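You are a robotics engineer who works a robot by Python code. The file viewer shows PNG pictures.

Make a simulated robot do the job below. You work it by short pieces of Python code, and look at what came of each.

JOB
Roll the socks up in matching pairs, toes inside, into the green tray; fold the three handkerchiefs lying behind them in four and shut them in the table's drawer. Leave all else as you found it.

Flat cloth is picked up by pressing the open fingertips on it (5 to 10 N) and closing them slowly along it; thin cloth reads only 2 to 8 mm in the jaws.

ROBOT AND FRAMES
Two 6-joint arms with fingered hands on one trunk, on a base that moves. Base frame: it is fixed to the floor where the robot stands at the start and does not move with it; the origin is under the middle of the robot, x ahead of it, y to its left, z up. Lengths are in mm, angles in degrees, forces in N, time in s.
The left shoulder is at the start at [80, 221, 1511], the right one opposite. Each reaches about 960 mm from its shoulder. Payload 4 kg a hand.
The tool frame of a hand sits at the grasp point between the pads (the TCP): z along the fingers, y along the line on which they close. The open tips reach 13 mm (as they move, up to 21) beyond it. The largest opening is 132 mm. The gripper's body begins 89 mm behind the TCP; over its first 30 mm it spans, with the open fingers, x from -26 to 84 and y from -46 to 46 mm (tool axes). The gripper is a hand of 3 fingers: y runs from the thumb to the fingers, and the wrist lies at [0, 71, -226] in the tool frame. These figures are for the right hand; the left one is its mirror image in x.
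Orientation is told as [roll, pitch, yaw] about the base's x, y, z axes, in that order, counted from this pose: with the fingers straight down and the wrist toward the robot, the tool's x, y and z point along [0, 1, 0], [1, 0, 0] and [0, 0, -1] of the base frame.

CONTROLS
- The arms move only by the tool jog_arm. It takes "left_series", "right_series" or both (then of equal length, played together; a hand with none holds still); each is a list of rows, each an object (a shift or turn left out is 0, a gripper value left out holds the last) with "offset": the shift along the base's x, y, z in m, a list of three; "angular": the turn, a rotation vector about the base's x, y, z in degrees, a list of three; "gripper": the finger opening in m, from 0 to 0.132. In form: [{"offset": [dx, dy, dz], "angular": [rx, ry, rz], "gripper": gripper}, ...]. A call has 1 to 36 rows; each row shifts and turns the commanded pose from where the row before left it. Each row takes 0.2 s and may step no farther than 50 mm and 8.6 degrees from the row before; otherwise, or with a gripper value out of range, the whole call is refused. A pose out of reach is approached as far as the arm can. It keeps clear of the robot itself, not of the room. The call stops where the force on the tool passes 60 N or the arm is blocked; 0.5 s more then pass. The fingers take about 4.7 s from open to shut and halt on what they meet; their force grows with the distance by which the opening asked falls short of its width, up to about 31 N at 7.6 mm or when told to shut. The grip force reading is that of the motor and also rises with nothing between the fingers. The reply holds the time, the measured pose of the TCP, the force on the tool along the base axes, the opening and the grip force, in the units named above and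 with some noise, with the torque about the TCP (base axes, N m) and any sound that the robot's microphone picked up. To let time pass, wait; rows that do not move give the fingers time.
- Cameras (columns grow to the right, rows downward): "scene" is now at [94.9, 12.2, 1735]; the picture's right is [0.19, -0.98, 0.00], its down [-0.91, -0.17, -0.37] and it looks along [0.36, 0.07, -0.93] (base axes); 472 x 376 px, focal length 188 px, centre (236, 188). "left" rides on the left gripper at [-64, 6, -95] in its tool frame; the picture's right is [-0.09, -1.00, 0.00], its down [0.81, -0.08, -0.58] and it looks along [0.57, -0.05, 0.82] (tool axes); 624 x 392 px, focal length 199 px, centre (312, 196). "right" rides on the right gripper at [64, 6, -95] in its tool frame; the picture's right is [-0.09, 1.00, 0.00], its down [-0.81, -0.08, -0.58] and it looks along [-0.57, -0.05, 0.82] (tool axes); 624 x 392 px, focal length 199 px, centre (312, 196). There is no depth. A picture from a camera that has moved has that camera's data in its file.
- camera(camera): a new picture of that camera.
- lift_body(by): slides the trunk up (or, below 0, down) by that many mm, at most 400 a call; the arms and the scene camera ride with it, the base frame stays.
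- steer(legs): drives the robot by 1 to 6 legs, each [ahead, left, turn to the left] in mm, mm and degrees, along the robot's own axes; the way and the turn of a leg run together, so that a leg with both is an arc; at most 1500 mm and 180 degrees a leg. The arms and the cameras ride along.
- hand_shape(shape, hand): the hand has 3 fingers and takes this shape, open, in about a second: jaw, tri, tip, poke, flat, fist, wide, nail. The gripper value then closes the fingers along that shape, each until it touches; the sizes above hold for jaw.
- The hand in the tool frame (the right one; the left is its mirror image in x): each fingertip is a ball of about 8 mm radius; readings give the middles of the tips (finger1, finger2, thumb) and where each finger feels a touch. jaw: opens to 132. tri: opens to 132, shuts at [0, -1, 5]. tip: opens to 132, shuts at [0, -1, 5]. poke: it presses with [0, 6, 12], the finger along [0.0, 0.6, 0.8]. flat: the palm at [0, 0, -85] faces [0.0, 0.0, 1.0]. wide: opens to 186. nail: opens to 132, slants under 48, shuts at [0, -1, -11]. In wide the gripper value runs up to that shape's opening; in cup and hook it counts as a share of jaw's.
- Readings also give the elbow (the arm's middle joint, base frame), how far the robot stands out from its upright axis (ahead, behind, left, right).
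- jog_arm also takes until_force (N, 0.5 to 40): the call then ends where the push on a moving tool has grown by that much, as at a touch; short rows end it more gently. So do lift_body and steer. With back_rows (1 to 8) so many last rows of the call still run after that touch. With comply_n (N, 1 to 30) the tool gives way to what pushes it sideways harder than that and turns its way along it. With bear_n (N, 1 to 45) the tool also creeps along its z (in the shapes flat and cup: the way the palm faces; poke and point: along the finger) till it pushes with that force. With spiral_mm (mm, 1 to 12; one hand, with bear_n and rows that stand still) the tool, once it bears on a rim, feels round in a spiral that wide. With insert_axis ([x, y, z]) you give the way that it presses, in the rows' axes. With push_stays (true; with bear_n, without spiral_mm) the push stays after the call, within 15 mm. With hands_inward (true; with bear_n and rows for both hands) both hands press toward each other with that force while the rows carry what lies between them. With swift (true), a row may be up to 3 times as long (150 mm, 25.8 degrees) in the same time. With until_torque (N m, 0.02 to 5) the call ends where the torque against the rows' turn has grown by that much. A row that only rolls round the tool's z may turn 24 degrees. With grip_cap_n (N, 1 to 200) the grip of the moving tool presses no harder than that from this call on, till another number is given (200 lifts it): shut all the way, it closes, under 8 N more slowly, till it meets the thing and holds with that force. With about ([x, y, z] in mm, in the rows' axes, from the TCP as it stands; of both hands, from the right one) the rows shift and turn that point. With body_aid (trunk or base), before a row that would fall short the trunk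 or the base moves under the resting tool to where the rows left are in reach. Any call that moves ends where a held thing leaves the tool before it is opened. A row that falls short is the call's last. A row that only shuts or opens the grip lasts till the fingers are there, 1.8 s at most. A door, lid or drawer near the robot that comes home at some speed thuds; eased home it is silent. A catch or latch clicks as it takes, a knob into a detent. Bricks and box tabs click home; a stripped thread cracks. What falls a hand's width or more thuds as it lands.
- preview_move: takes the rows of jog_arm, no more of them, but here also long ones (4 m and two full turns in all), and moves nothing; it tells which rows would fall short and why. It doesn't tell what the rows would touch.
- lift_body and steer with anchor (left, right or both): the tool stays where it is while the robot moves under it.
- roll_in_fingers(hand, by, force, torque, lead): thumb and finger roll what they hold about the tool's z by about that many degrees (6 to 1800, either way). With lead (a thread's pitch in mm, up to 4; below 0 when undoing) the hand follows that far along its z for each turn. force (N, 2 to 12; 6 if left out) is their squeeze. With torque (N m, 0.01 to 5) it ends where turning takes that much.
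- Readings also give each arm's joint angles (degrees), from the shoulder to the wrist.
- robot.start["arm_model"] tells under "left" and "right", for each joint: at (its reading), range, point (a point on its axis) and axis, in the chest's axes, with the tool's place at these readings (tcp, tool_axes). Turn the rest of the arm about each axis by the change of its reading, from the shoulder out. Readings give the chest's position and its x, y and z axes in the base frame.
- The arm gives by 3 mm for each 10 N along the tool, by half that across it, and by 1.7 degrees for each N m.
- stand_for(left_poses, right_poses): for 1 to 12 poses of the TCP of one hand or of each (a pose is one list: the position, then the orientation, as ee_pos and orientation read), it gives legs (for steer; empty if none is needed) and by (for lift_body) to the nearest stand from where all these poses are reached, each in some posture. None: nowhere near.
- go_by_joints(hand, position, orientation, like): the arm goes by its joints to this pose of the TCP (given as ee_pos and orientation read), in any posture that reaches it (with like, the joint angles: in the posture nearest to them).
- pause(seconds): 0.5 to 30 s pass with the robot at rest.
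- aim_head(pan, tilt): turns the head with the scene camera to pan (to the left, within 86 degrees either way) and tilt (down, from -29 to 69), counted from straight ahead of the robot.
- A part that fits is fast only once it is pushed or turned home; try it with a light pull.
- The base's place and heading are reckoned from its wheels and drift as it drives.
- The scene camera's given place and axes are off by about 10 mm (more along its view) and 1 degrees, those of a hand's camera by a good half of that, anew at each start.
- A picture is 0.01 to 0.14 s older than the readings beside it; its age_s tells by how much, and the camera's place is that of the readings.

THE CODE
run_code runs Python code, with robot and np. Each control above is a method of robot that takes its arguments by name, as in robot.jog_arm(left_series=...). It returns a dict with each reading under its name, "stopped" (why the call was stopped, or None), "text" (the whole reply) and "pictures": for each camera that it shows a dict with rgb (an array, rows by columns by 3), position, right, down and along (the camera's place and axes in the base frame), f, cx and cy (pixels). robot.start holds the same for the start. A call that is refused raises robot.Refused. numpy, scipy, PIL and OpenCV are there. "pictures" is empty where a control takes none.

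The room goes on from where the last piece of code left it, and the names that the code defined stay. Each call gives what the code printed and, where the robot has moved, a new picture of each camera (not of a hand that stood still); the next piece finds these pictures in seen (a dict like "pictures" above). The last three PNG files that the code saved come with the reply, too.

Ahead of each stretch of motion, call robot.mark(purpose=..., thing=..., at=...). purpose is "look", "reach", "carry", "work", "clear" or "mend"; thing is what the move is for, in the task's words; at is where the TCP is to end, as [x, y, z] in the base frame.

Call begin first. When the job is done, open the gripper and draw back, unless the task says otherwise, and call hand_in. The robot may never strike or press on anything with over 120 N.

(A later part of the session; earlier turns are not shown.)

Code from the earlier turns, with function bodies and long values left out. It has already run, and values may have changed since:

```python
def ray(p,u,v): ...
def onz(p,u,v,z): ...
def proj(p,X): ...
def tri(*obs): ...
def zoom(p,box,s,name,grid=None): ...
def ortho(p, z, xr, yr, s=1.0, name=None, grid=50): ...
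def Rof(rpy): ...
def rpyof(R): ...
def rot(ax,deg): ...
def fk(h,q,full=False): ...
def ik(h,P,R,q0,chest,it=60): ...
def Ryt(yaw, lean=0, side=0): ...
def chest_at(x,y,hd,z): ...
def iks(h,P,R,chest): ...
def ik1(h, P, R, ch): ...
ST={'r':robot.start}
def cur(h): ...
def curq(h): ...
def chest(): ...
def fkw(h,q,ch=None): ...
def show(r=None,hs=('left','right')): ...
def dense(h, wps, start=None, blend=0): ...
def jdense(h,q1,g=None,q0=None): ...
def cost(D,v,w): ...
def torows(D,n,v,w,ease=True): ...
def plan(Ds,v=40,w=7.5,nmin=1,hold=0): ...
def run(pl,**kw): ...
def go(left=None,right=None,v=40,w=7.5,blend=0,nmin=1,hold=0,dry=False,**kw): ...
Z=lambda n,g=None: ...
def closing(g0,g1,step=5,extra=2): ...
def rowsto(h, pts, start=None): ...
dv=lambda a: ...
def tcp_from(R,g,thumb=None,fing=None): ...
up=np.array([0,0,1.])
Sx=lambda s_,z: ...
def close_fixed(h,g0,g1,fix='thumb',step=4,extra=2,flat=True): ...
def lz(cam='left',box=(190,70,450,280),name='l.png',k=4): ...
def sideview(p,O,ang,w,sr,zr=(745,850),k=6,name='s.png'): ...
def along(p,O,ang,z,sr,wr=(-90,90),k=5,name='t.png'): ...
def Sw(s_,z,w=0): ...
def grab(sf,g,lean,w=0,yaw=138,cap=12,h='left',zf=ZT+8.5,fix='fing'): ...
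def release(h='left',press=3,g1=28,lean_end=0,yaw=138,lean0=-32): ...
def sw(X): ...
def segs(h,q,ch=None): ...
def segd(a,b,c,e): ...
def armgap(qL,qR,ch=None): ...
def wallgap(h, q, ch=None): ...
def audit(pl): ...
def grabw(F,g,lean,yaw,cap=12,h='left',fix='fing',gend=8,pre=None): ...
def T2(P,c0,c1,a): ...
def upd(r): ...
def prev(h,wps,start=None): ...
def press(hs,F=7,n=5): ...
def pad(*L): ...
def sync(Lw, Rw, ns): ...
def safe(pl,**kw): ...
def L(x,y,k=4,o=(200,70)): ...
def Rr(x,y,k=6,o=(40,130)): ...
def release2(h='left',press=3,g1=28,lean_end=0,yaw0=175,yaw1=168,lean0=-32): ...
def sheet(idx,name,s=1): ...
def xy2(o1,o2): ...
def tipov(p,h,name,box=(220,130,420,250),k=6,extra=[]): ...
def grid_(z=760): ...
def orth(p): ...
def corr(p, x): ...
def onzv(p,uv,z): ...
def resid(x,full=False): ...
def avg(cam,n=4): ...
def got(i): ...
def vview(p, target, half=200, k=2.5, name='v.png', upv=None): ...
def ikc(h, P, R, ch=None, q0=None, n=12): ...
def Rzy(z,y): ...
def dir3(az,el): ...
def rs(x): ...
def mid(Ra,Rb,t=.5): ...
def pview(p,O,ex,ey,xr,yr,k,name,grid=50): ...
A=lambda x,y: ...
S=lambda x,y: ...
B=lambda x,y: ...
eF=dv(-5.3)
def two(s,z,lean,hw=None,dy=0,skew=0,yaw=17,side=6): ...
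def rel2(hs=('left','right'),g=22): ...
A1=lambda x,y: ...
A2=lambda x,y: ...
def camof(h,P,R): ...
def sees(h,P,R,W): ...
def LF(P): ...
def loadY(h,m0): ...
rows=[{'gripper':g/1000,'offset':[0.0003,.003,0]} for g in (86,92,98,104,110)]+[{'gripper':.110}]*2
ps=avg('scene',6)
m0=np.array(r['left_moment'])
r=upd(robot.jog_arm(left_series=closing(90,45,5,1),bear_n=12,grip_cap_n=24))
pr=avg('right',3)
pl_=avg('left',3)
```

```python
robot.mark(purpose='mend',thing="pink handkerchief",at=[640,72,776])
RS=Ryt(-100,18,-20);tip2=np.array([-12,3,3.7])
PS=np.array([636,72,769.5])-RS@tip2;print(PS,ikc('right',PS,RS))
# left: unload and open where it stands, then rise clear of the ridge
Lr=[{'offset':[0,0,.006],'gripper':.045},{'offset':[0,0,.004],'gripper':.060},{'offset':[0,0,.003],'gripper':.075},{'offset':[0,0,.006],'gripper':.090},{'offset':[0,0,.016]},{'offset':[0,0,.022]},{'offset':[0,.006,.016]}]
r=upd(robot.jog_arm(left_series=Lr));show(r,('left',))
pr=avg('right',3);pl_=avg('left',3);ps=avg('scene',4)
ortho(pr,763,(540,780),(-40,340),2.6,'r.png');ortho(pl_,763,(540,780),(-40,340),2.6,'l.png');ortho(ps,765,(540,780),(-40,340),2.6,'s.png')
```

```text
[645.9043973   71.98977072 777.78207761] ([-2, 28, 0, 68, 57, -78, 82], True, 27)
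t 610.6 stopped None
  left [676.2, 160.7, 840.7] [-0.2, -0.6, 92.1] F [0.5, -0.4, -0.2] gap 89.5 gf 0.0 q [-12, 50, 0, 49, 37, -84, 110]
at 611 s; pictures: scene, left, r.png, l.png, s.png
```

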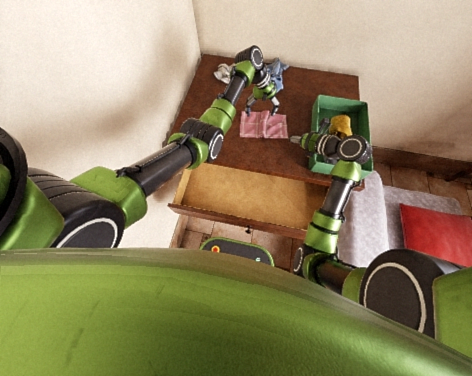

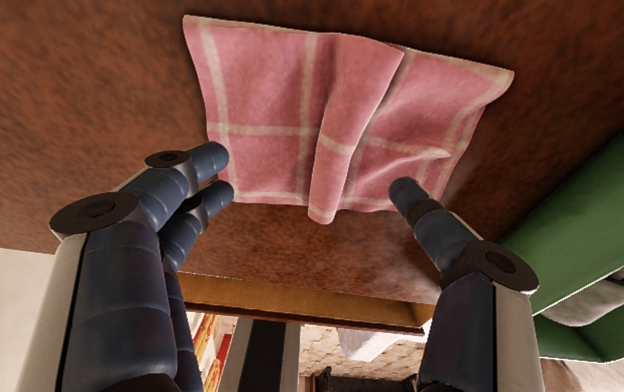

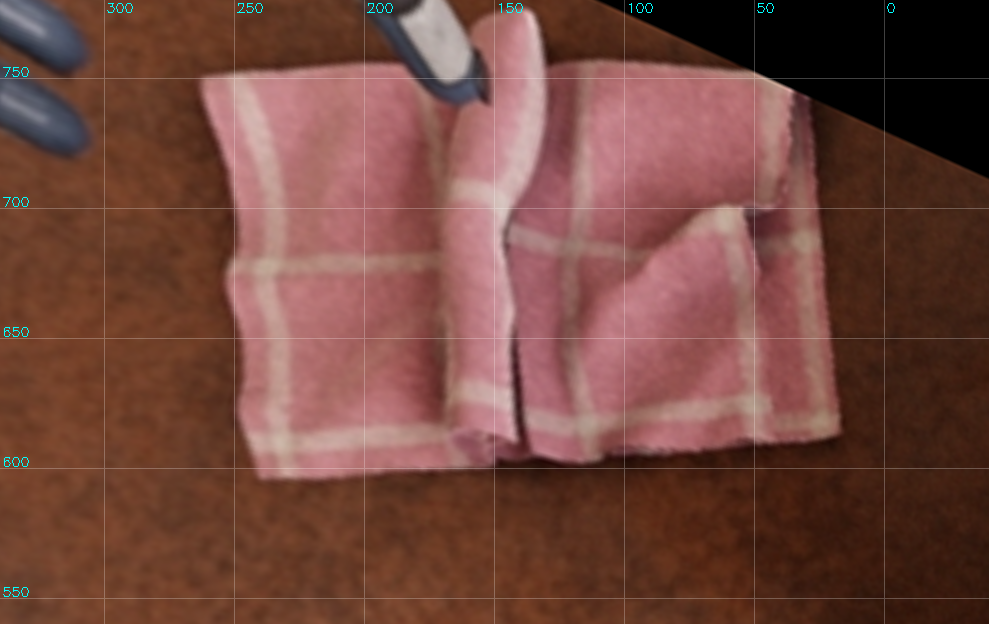

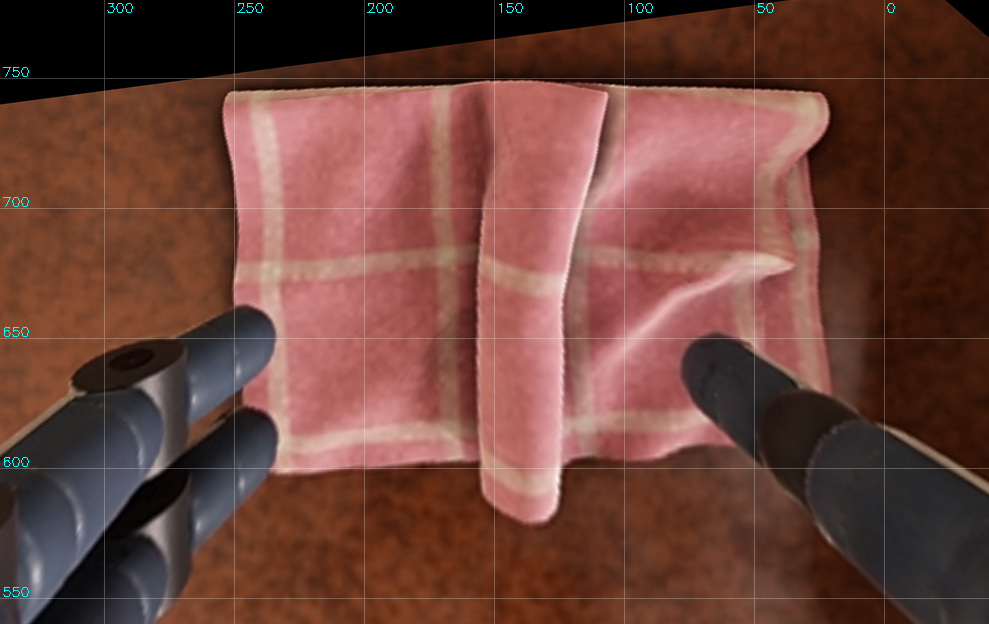

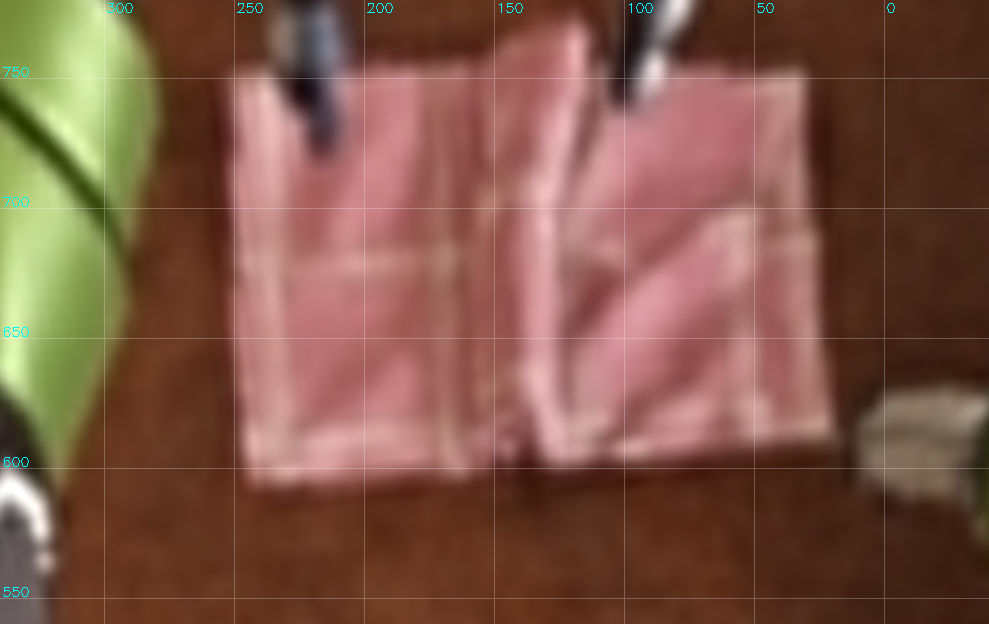

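```python
robot.mark(purpose='mend',thing="pink handkerchief",at=[655,355,781])
PS=np.array([632,66,769.5])-RS@tip2
RT=Ryt(92,-7,0);th=np.array([0,-53,4.])
PT=np.array([655,215,770.])-RT@th;print(PT,ikc('left',PT,RT),ikc('left',PT+[0,90,0],RT))
Ds={'left':dense('left',[(PT+[5,-25,55],RT,90),(PT+[0,0,22],RT,90),(PT+[0,0,1.5],RT,90)],blend=12),
    'right':dense('right',[(PS+[-25,-12,55],RS,0),(PS+[-5,0,15],RS,0),(PS+[0,0,1.5],RS,0)],blend=15)}
pl=plan(Ds,v=22,w=4);r=safe(pl)
for k in range(3):
    r=upd(robot.jog_arm(right_series=Z(2),bear_n=4.5))
    if r['right_wrist_force'][2]>3: break
r=upd(robot.jog_arm(right_series=Z(2),bear_n=4.5,push_stays=True))
r=press(['left'],9,3);show(r)
assert r['right_wrist_force'][2]>2.5
ws=np.array([3,6,9,10,10,10,10,9,7,4.]);ws/=ws.sum();d=np.array([-3,88,0.])
r=upd(robot.jog_arm(left_series=[{'offset':(d*w/1000).tolist()} for w in ws],bear_n=9));show(r);print(r['left_fingertips'])
ps=avg('scene',6);pr=avg('right',3);pl_=avg('left',3)
ortho(ps,765,(540,780),(-20,380),2.6,'s.png');zoom(pr,(0,0,624,392),2,'r.png');zoom(pl_,(0,0,624,392),2,'l.png')
```

```text
[653.18112657 267.08572011 780.42925981] ([-5, 40, 0, 56, 32, -89, 104], True, 26) ([3, 38, 0, 60, 33, -95, 98], True, 20)
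rows 10 min arm gap 121 (row 9), wall gap 152, min z L 782 R 779
t 618.2 stopped None
  left [654.0, 267.2, 779.6] [-0.2, -6.1, 91.9] F [-1.6, 0.4, 8.9] gap 88.9 gf 0.1 q [-5, 40, 0, 57, 33, -89, 104]
  right [643.9, 68.4, 774.3] [21.2, 16.7, -93.4] F [-1.2, 0.5, 3.9] gap 0.0 gf 30.6 q [-1, 28, 0, 69, 58, -78, 81]
t 620.9 stopped None
  left [650.9, 354.3, 779.8] [-0.1, -6.3, 91.9] F [-0.1, -2.7, 5.1] gap 89.5 gf 0.2 q [3, 37, 0, 62, 34, -95, 99]
  right [644.8, 68.9, 773.0] [21.1, 16.7, -93.4] F [-0.9, 0.9, 4.3] gap 0.0 gf 31.3 q [-1, 28, 0, 69, 58, -78, 81]
[[-11.7, 52.2, 4.7], [11.5, 53.2, 4.5], [0.1, -54.8, 3.9]]
at 622 s; pictures: scene, right, left, s.png, r.png, l.png
```

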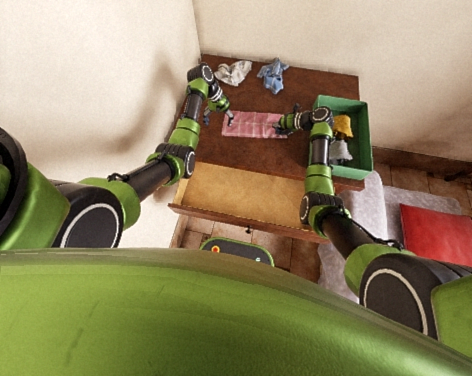

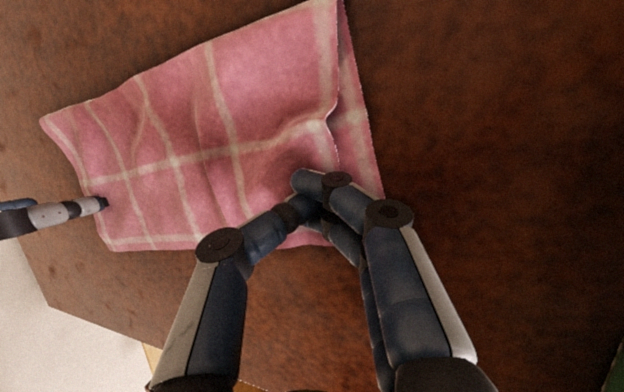

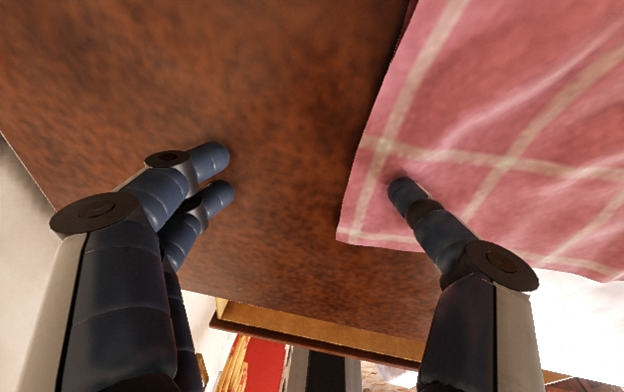

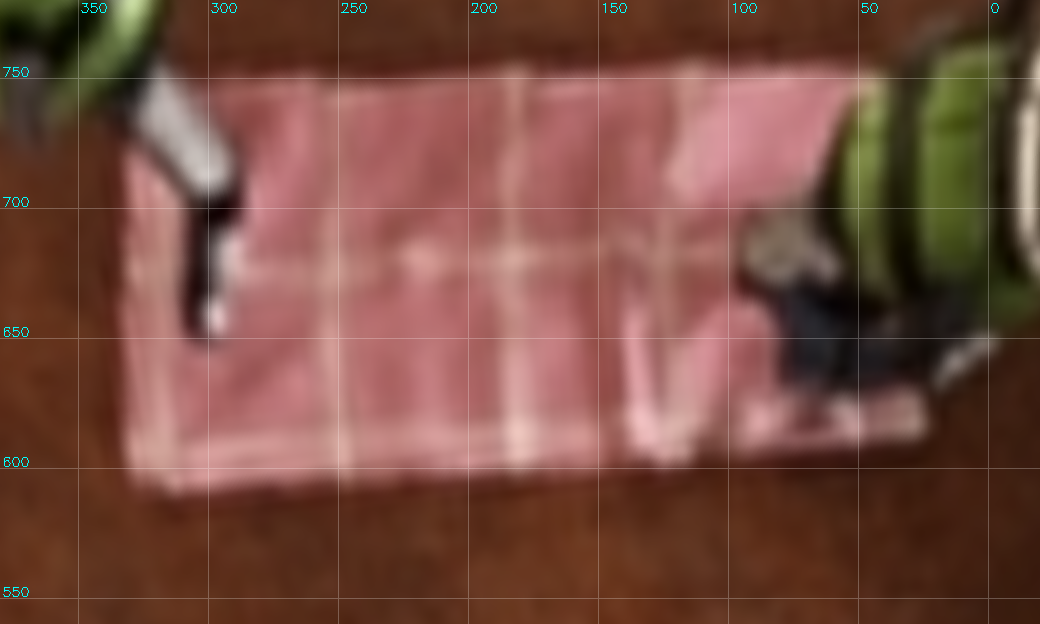

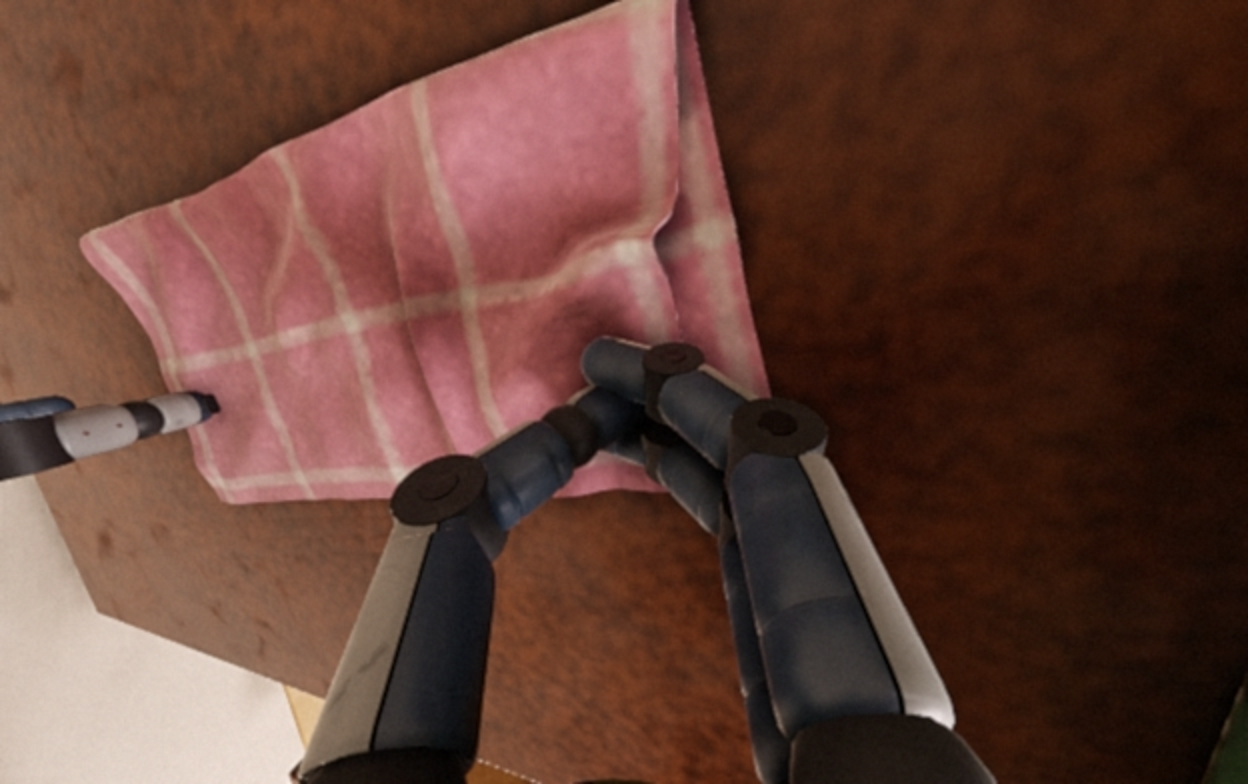

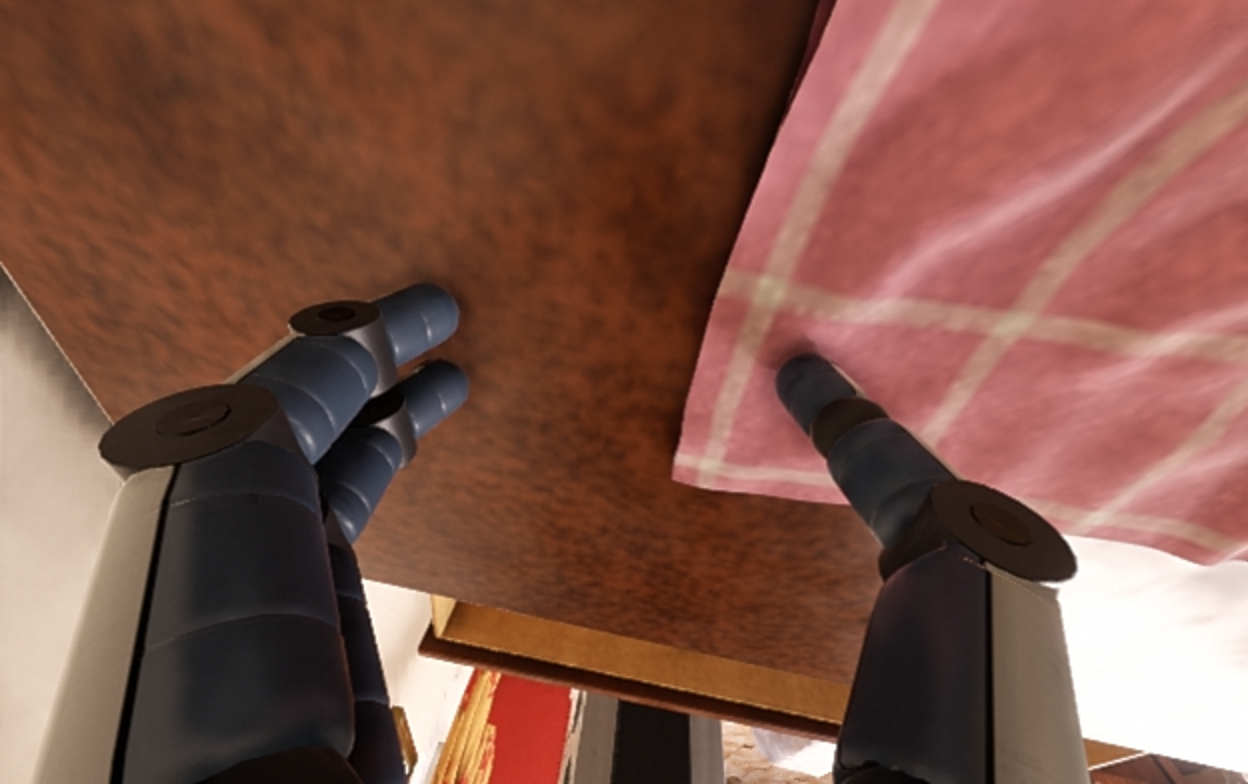

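```python
robot.mark(purpose='mend',thing="pink handkerchief",at=[645,44,779])
def tipz(h,i):
    P,R=cur(h);return (P+R@np.array(ST['r'][h+'_fingertips'][i])).round(1)
print(tipz('right',1),ST['r']['right_fingertips'])
r=upd(robot.jog_arm(left_series=[{'offset':[0,0,.012]},{'offset':[0,0,.016]},{'offset':[0,0,.008]}],right_series=[{'offset':[0,0,.002]},{'offset':[0,0,.0015]},{'offset':[0,0,0]}]));show(r);print(tipz('right',1),r['right_fingertips'])
```

```text
[633.7  74.9 769.1] [[12.3, -1.8, 2.9], [-12.6, -4.0, 0.8], [-0.4, 1.1, -0.2]]
t 624.2 stopped None
  left [650.8, 356.1, 812.3] [0.1, -7.0, 92.0] F [0.1, -0.2, -0.5] gap 89.5 gf 0.0 q [3, 38, 0, 67, 33, -100, 102]
  right [645.2, 68.7, 774.9] [21.1, 16.7, -93.4] F [-1.5, 0.6, 0.7] gap 0.0 gf 31.0 q [-1, 28, 0, 69, 57, -78, 81]
[634.1  74.7 771. ] [[12.3, -1.8, 2.9], [-12.6, -4.0, 0.8], [-0.4, 1.1, -0.2]]
at 624 s; pictures: scene, left
```

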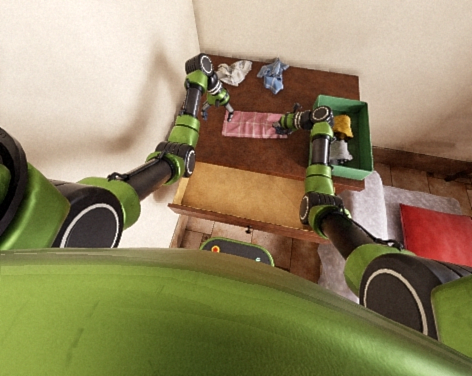

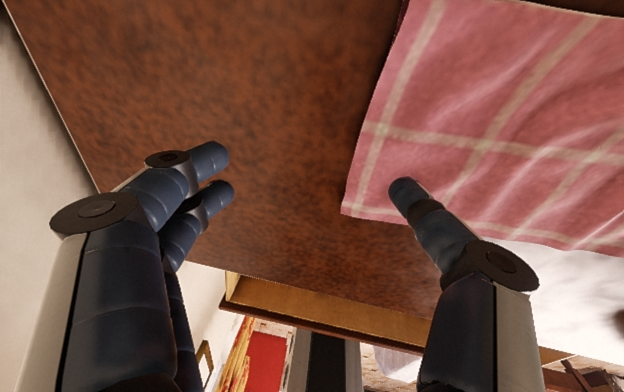

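```python
pr0=avg('right',3)
r=upd(robot.jog_arm(right_series=[{'offset':[-.0007,-s/1000,0]} for s in (3,5,5,5,4,2)]));show(r,('right',));print(tipz('right',1))
ps=avg('scene',6);pr=avg('right',3);pl_=avg('left',3)
ortho(ps,765,(540,780),(-20,380),2.6,'s.png');ortho(pr,763,(540,780),(-20,380),2.6,'r.png');ortho(pl_,763,(540,780),(-20,380),2.6,'l.png')
```

```text
t 628.2 stopped None
  right [641.2, 45.3, 774.6] [21.1, 16.7, -93.4] F [-1.2, 1.0, 0.9] gap 0.0 gf 31.3 q [1, 27, 0, 70, 58, -80, 80]
[630.1  51.3 770.7]
at 629 s; pictures: scene, right, s.png, r.png, l.png
```

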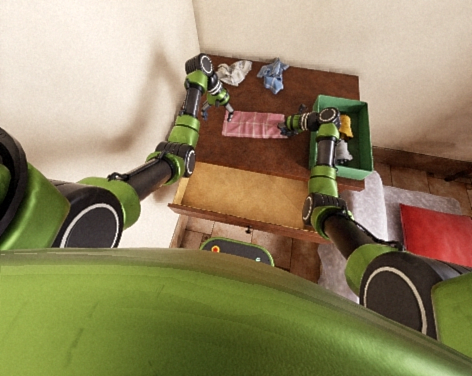

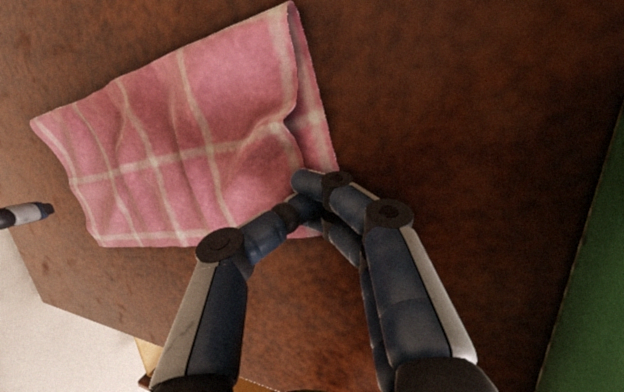

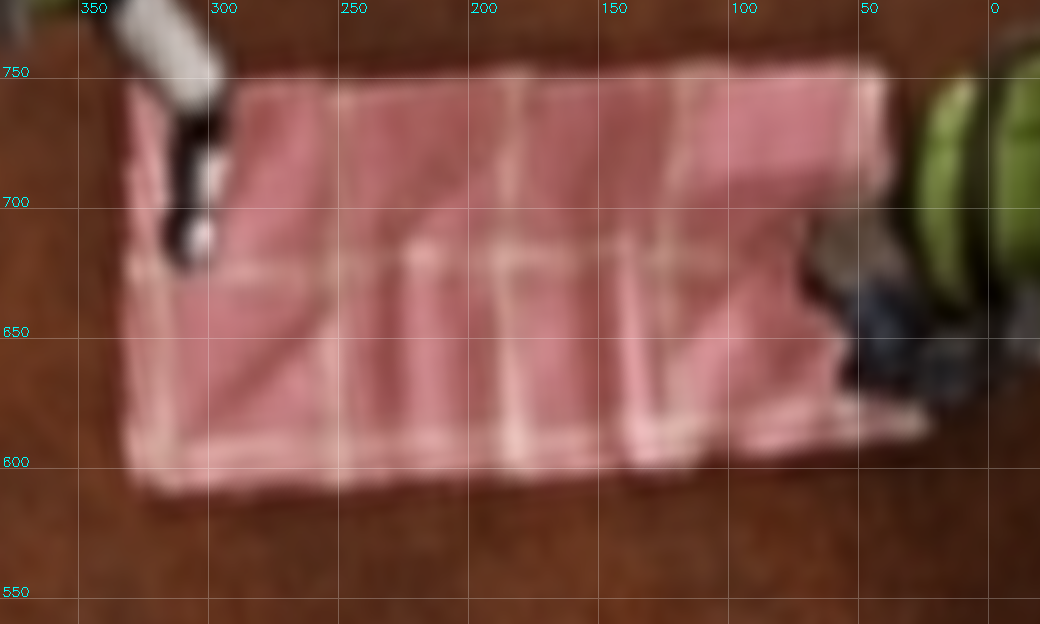

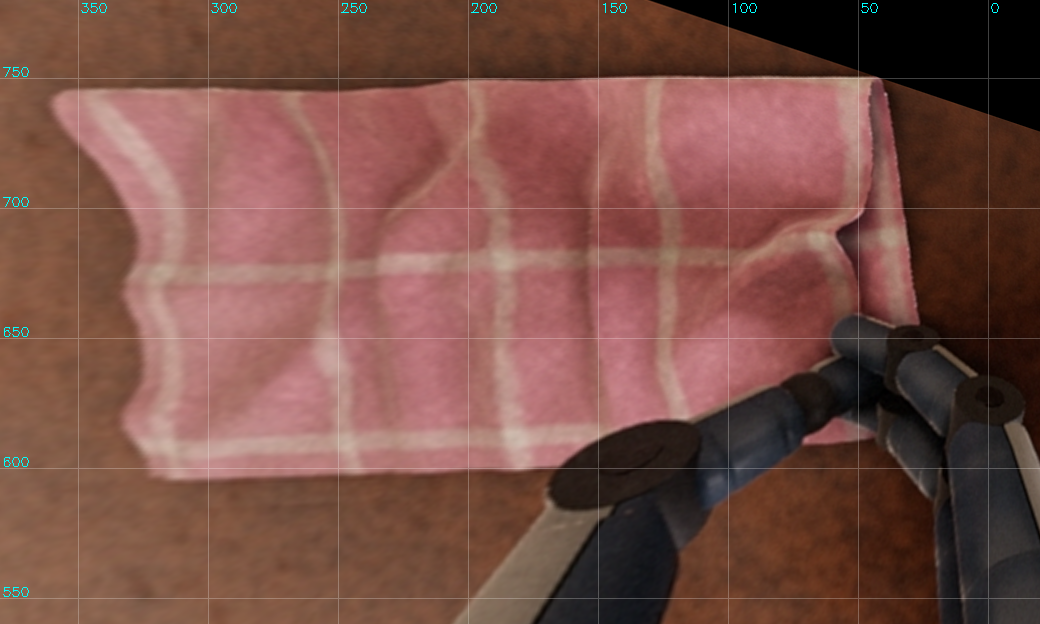

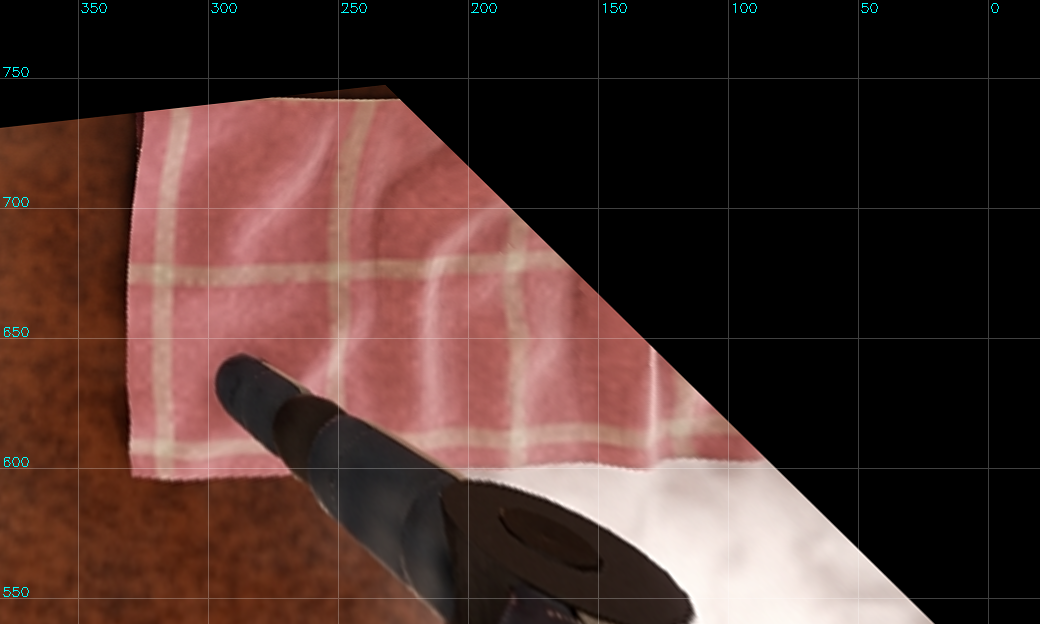

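```python
robot.mark(purpose='mend',thing="pink handkerchief",at=[642,44,773])
PL,_=cur('left');PR,_=cur('right')
Ds={'left':dense('left',[(np.array([651,345,781.]),None,None)]),
    'right':dense('right',[(PR+[0,3,7],None,None),(PR+[2,17,7],None,None),(PR+[2,19,-1],None,None)],blend=3)}
r=run(plan(Ds,v=10,w=3))
r=upd(robot.jog_arm(left_series=Z(4),bear_n=8,push_stays=True))
for k in range(3):
    r=upd(robot.jog_arm(right_series=Z(2),bear_n=5))
    if r['right_wrist_force'][2]>3.3: break
show(r)
r=upd(robot.jog_arm(right_series=[{'offset':[-.001,-s/1000,0]} for s in (3,5,5,4,2)],bear_n=5));show(r);print(tipz('right',1))
ps=avg('scene',6);pr=avg('right',3);pl_=avg('left',3)
ortho(ps,765,(540,780),(-20,380),2.6,'s.png');ortho(pr,763,(540,780),(-20,380),2.6,'r.png')
```

```text
t 633.8 stopped None
  left [651.2, 344.3, 780.1] [-0.1, -6.1, 92.1] F [0.5, 1.0, 8.0] gap 89.8 gf 0.0 q [2, 38, 0, 62, 34, -94, 100]
  right [643.7, 64.5, 772.9] [21.1, 16.7, -93.4] F [-1.0, -0.2, 4.8] gap 0.0 gf 31.1 q [-1, 28, 0, 69, 58, -78, 81]
t 635.4 stopped None
  left [651.3, 344.7, 779.9] [-0.1, -6.2, 92.1] F [-0.7, 0.9, 7.6] gap 89.8 gf 0.1 q [2, 38, 0, 62, 34, -94, 100]
  right [641.2, 48.7, 770.8] [21.2, 16.9, -93.3] F [-0.2, 3.3, 6.7] gap 0.0 gf 31.2 q [1, 27, 0, 69, 58, -80, 79]
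[630.9  57.2 769.4]
at 635 s; pictures: scene, right, left, s.png, r.png
```

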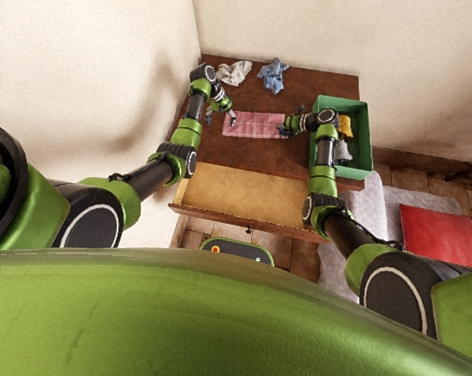

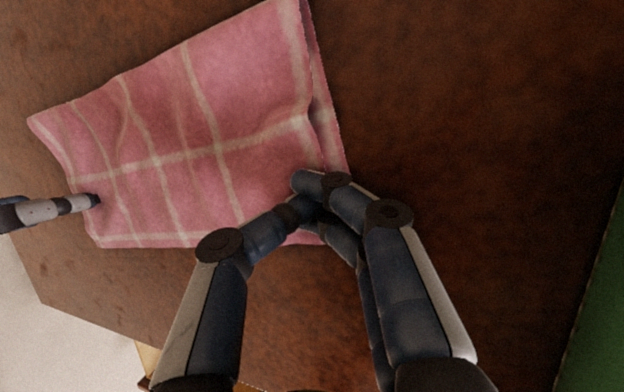

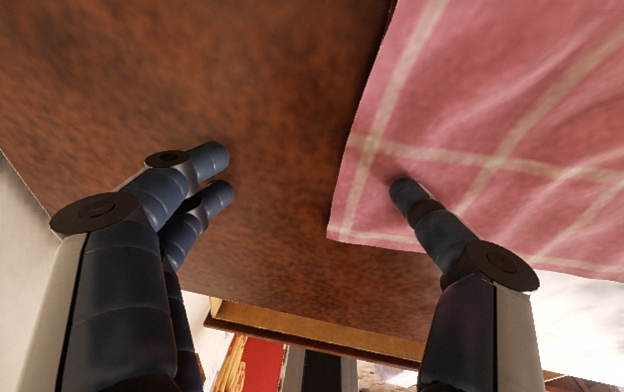

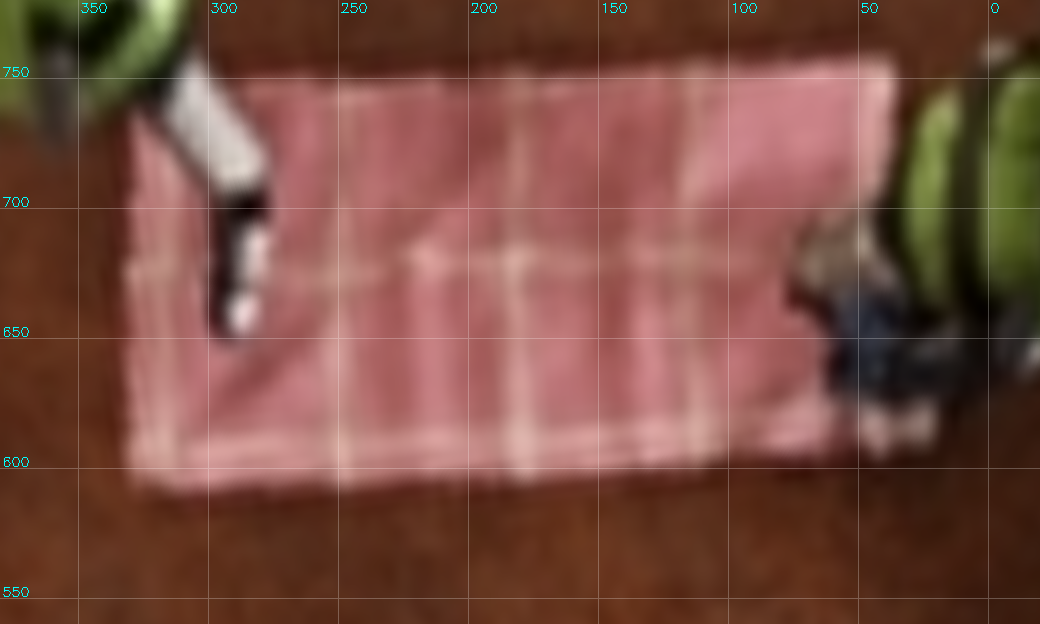

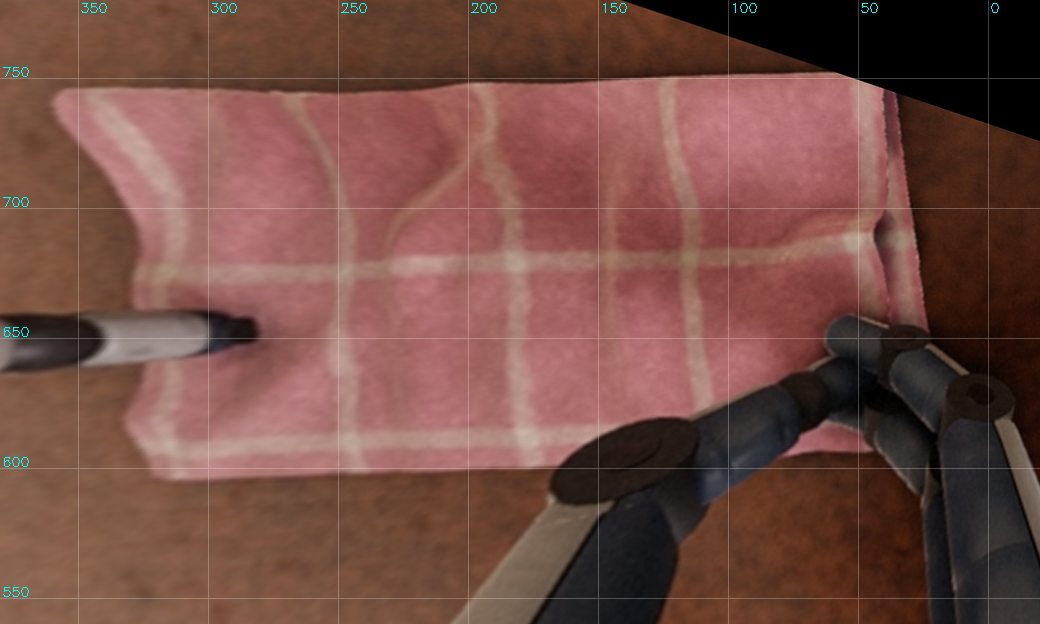

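```python
robot.mark(purpose='reach',thing="pink handkerchief",at=[677,177,774])
r=upd(robot.jog_arm(left_series=[{'offset':[0,0,.012]},{'offset':[0,-.002,.018]}]))
m0=np.array(r['left_moment'])
RG=Ryt(91.5,.3,0)
r=go(left=[(np.array([668,250,812.]),Ryt(92,-3,0),88),(np.array([676,182,803.]),RG,88),(np.array([677,177,777.]),RG,88)],v=24,w=3,blend=12)
r=press(['left'],8,3);show(r);print(loadY('left',m0),r['left_fingertips'])
pr=avg('right',3);ortho(pr,763,(540,780),(-20,380),2.6,'r.png')
```

```text
t 639.8 stopped None
  left [678.4, 176.0, 774.0] [0.0, -0.2, 91.7] F [-0.3, 0.3, 9.8] gap 88.4 gf 0.1 q [-10, 51, 0, 35, 39, -75, 101]
  right [640.9, 47.8, 770.9] [21.2, 16.9, -93.4] F [0.3, 2.4, 6.6] gap 0.0 gf 31.0 q [1, 27, 0, 69, 58, -80, 79]
(9.8, array([16., 46.])) [[-11.5, 52.6, 5.2], [12.6, 52.5, 5.4], [0.6, -53.6, 4.3]]
at 640 s; pictures: scene, left, r.png
```

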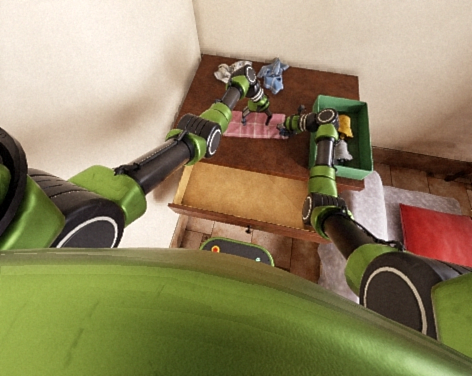

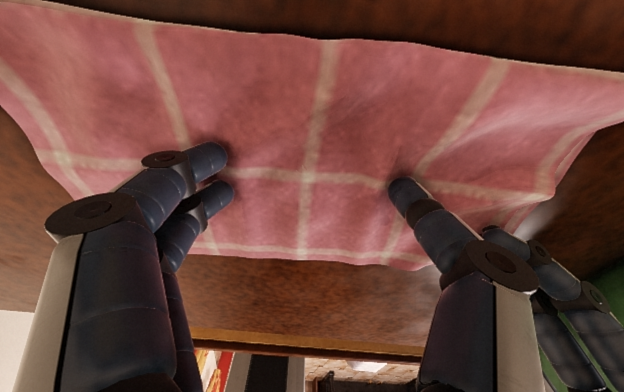

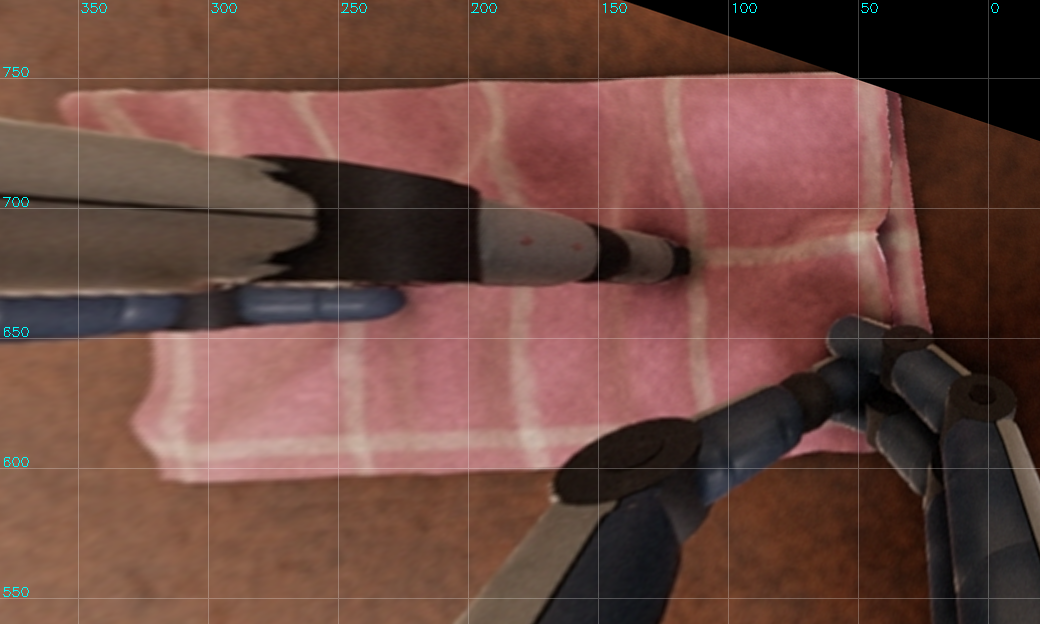

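```python
robot.mark(purpose='work',thing="pink handkerchief",at=[679,131,772])
def gather(g0,g1,d,step=4.4):
    n=int(np.ceil((g0-g1)/step));gs=np.linspace(g0,g1,n+1)[1:]
    return [{'gripper':max(g,0)/1000,'offset':(d*(g0-g1)/2/n/1000).tolist()} for g in gs]
dd=-cur('left')[1][:,1]*[1,1,0]
r=upd(robot.jog_arm(left_series=gather(88,30,dd),bear_n=8,grip_cap_n=20));show(r);print(loadY('left',m0),r['left_fingertips'])
pr=avg('right',3);pl_=avg('left',3);ps=avg('scene',4)
zoom(pr,(0,0,624,392),2,'r.png');zoom(pl_,(0,0,624,392),2,'l.png');ortho(ps,765,(540,780),(-20,380),2.6,'s.png')
```

```text
t 643.3 stopped None
  left [680.9, 146.8, 771.5] [-0.1, 0.5, 91.6] F [-0.3, 0.9, 5.0] gap 18.7 gf 4.4 q [-13, 56, 0, 24, 41, -70, 99]
  right [641.0, 47.7, 770.9] [21.1, 16.9, -93.4] F [-0.7, 1.5, 6.7] gap 0.0 gf 31.0 q [1, 27, 0, 69, 58, -80, 80]
(5.0, array([20.,  7.])) [[-12.3, 10.8, 1.9], [12.1, 10.7, 1.8], [0.1, -9.4, 0.1]]
at 644 s; pictures: scene, left, r.png, l.png, s.png
```

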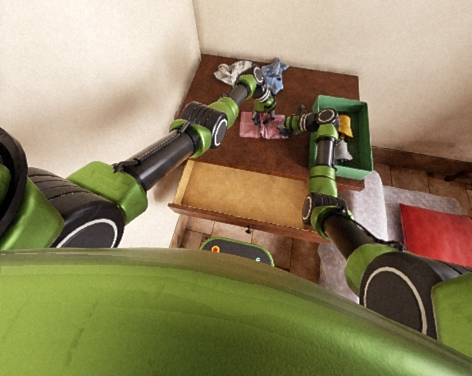

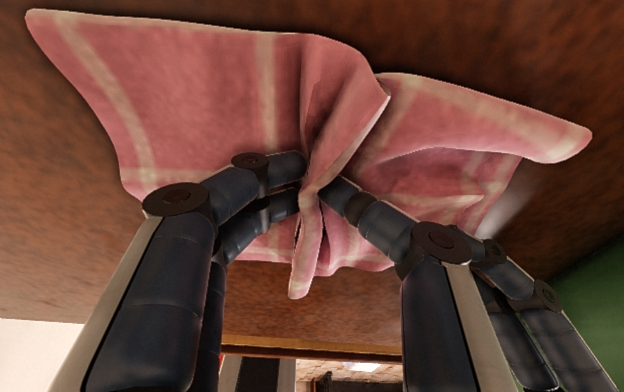

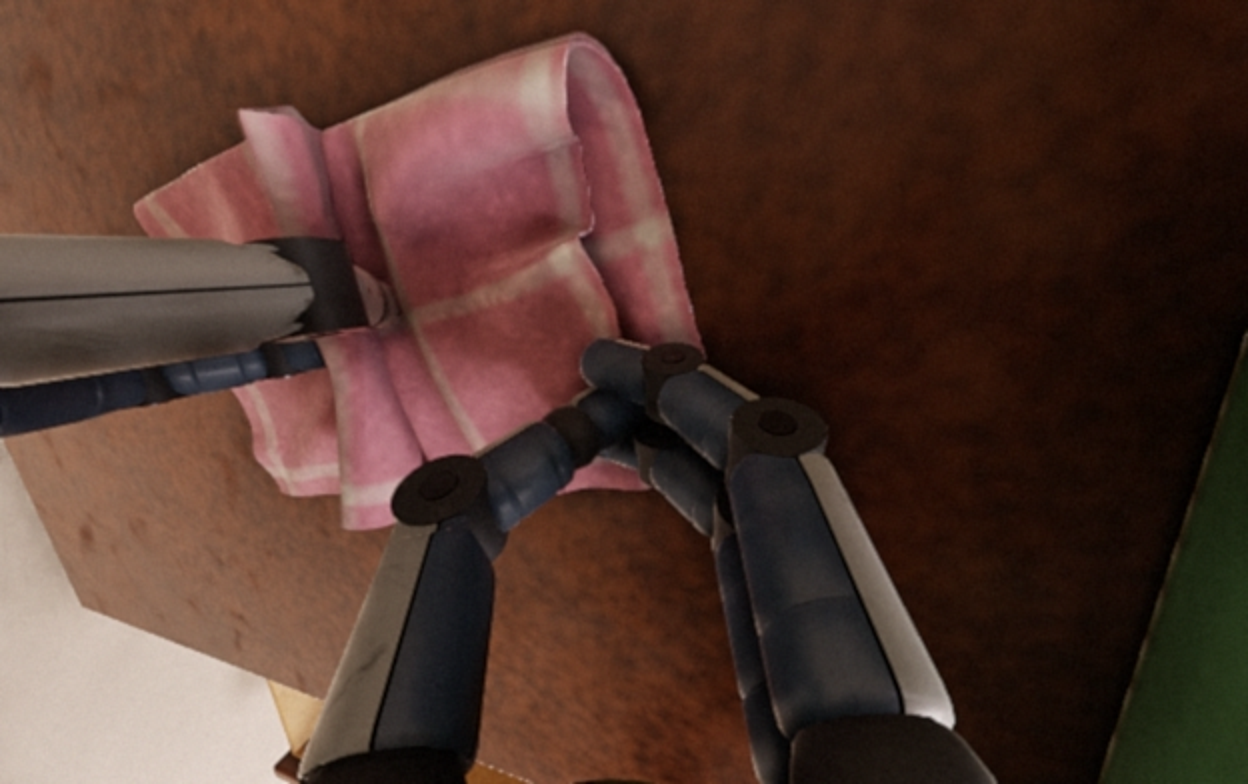

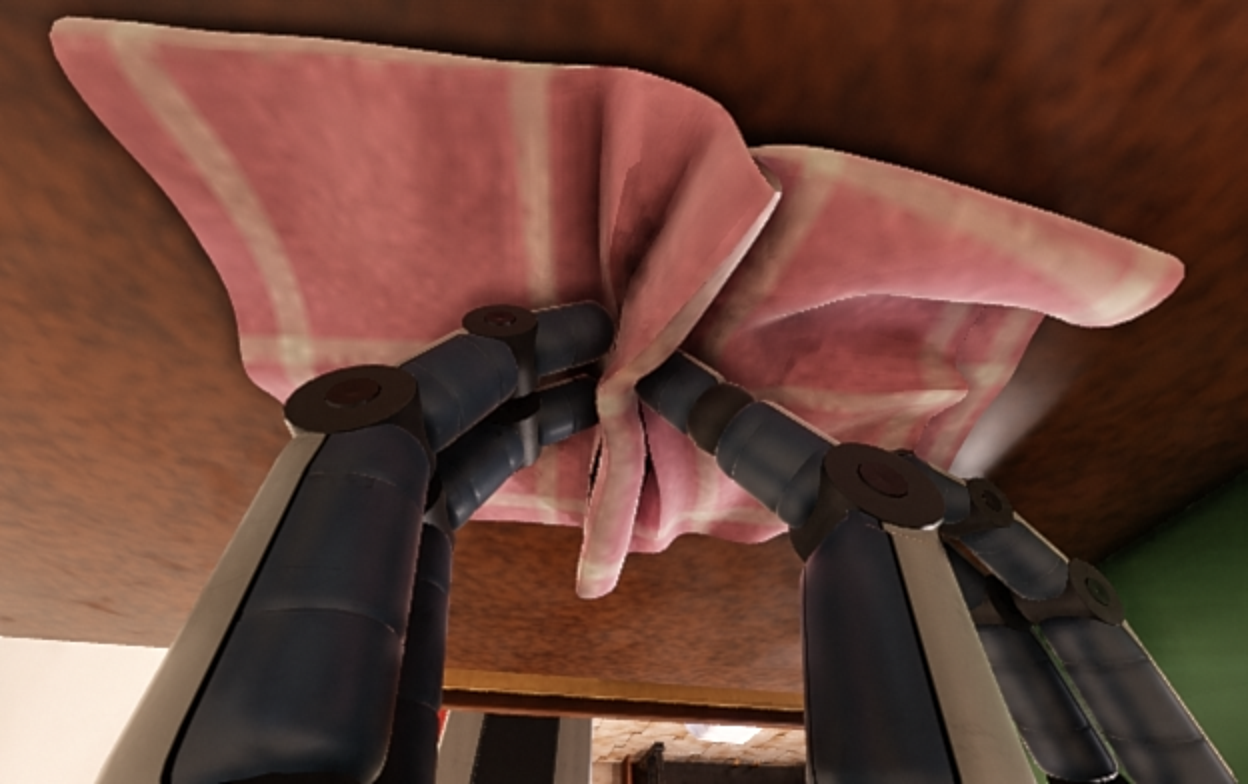

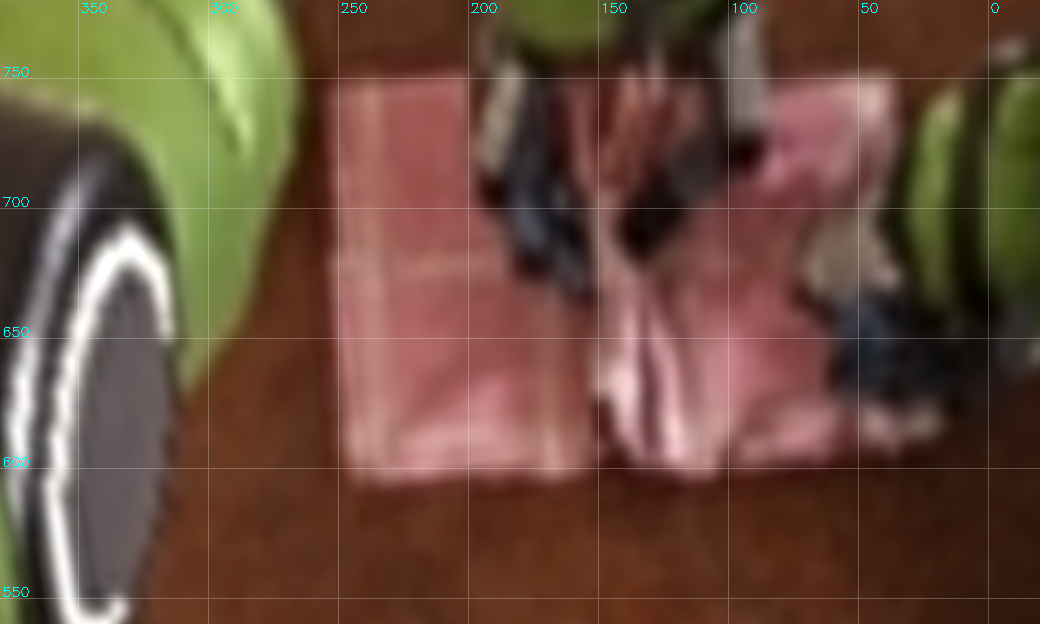

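```python
r=upd(robot.jog_arm(left_series=closing(24,0,6,3),bear_n=5,grip_cap_n=18));show(r,('left',));print(r['left_fingertips'])
robot.mark(purpose='work',thing="pink handkerchief",at=[670,150,840])
PL,_=cur('left');PR,_=cur('right')
Lr=[{'offset':[0,0,0]}]*2+[{'offset':((up*s-eF*s*.12)/1000).tolist()} for s in [3,6,10,13,14,14,8]]
Rr=rowsto('right',[(PR+np.array(d),None,None) for d in [(0,0,12),(-4,-2,30),(-16,-8,50),(-35,-16,68),(-58,-24,84),(-82,-30,96),(-104,-35,105),(-120,-38,110),(-128,-40,112)]])
r=upd(robot.jog_arm(left_series=Lr,right_series=Rr));show(r)
pr=avg('right',3);pl_=avg('left',3);ps=avg('scene',4)
zoom(pr,(60,0,400,220),3.5,'r.png');zoom(pl_,(0,0,624,392),2,'l.png');zoom(ps,(200,70,330,170),7,'s.png')
```

```text
t 645.5 stopped None
  left [680.9, 146.1, 772.7] [0.0, 0.5, 91.6] F [-0.4, 0.5, 4.5] gap 11.2 gf 18.1 q [-13, 56, 0, 24, 41, -70, 99]
[[-12.3, 9.1, 2.8], [12.1, 8.7, 2.7], [0.7, -7.8, 1.3]]
t 647.9 stopped None
  left [670.6, 147.9, 838.5] [0.0, 0.5, 91.6] F [0.3, -0.5, -0.7] gap 11.0 gf 17.6 q [-13, 49, 0, 49, 38, -84, 110]
  right [513.1, 6.2, 880.1] [21.2, 16.7, -93.4] F [-0.9, 0.6, 0.9] gap 0.0 gf 3.3 q [8, 13, 0, 109, 60, -99, 98]
at 648 s; pictures: scene, right, left, r.png, l.png, s.png
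```

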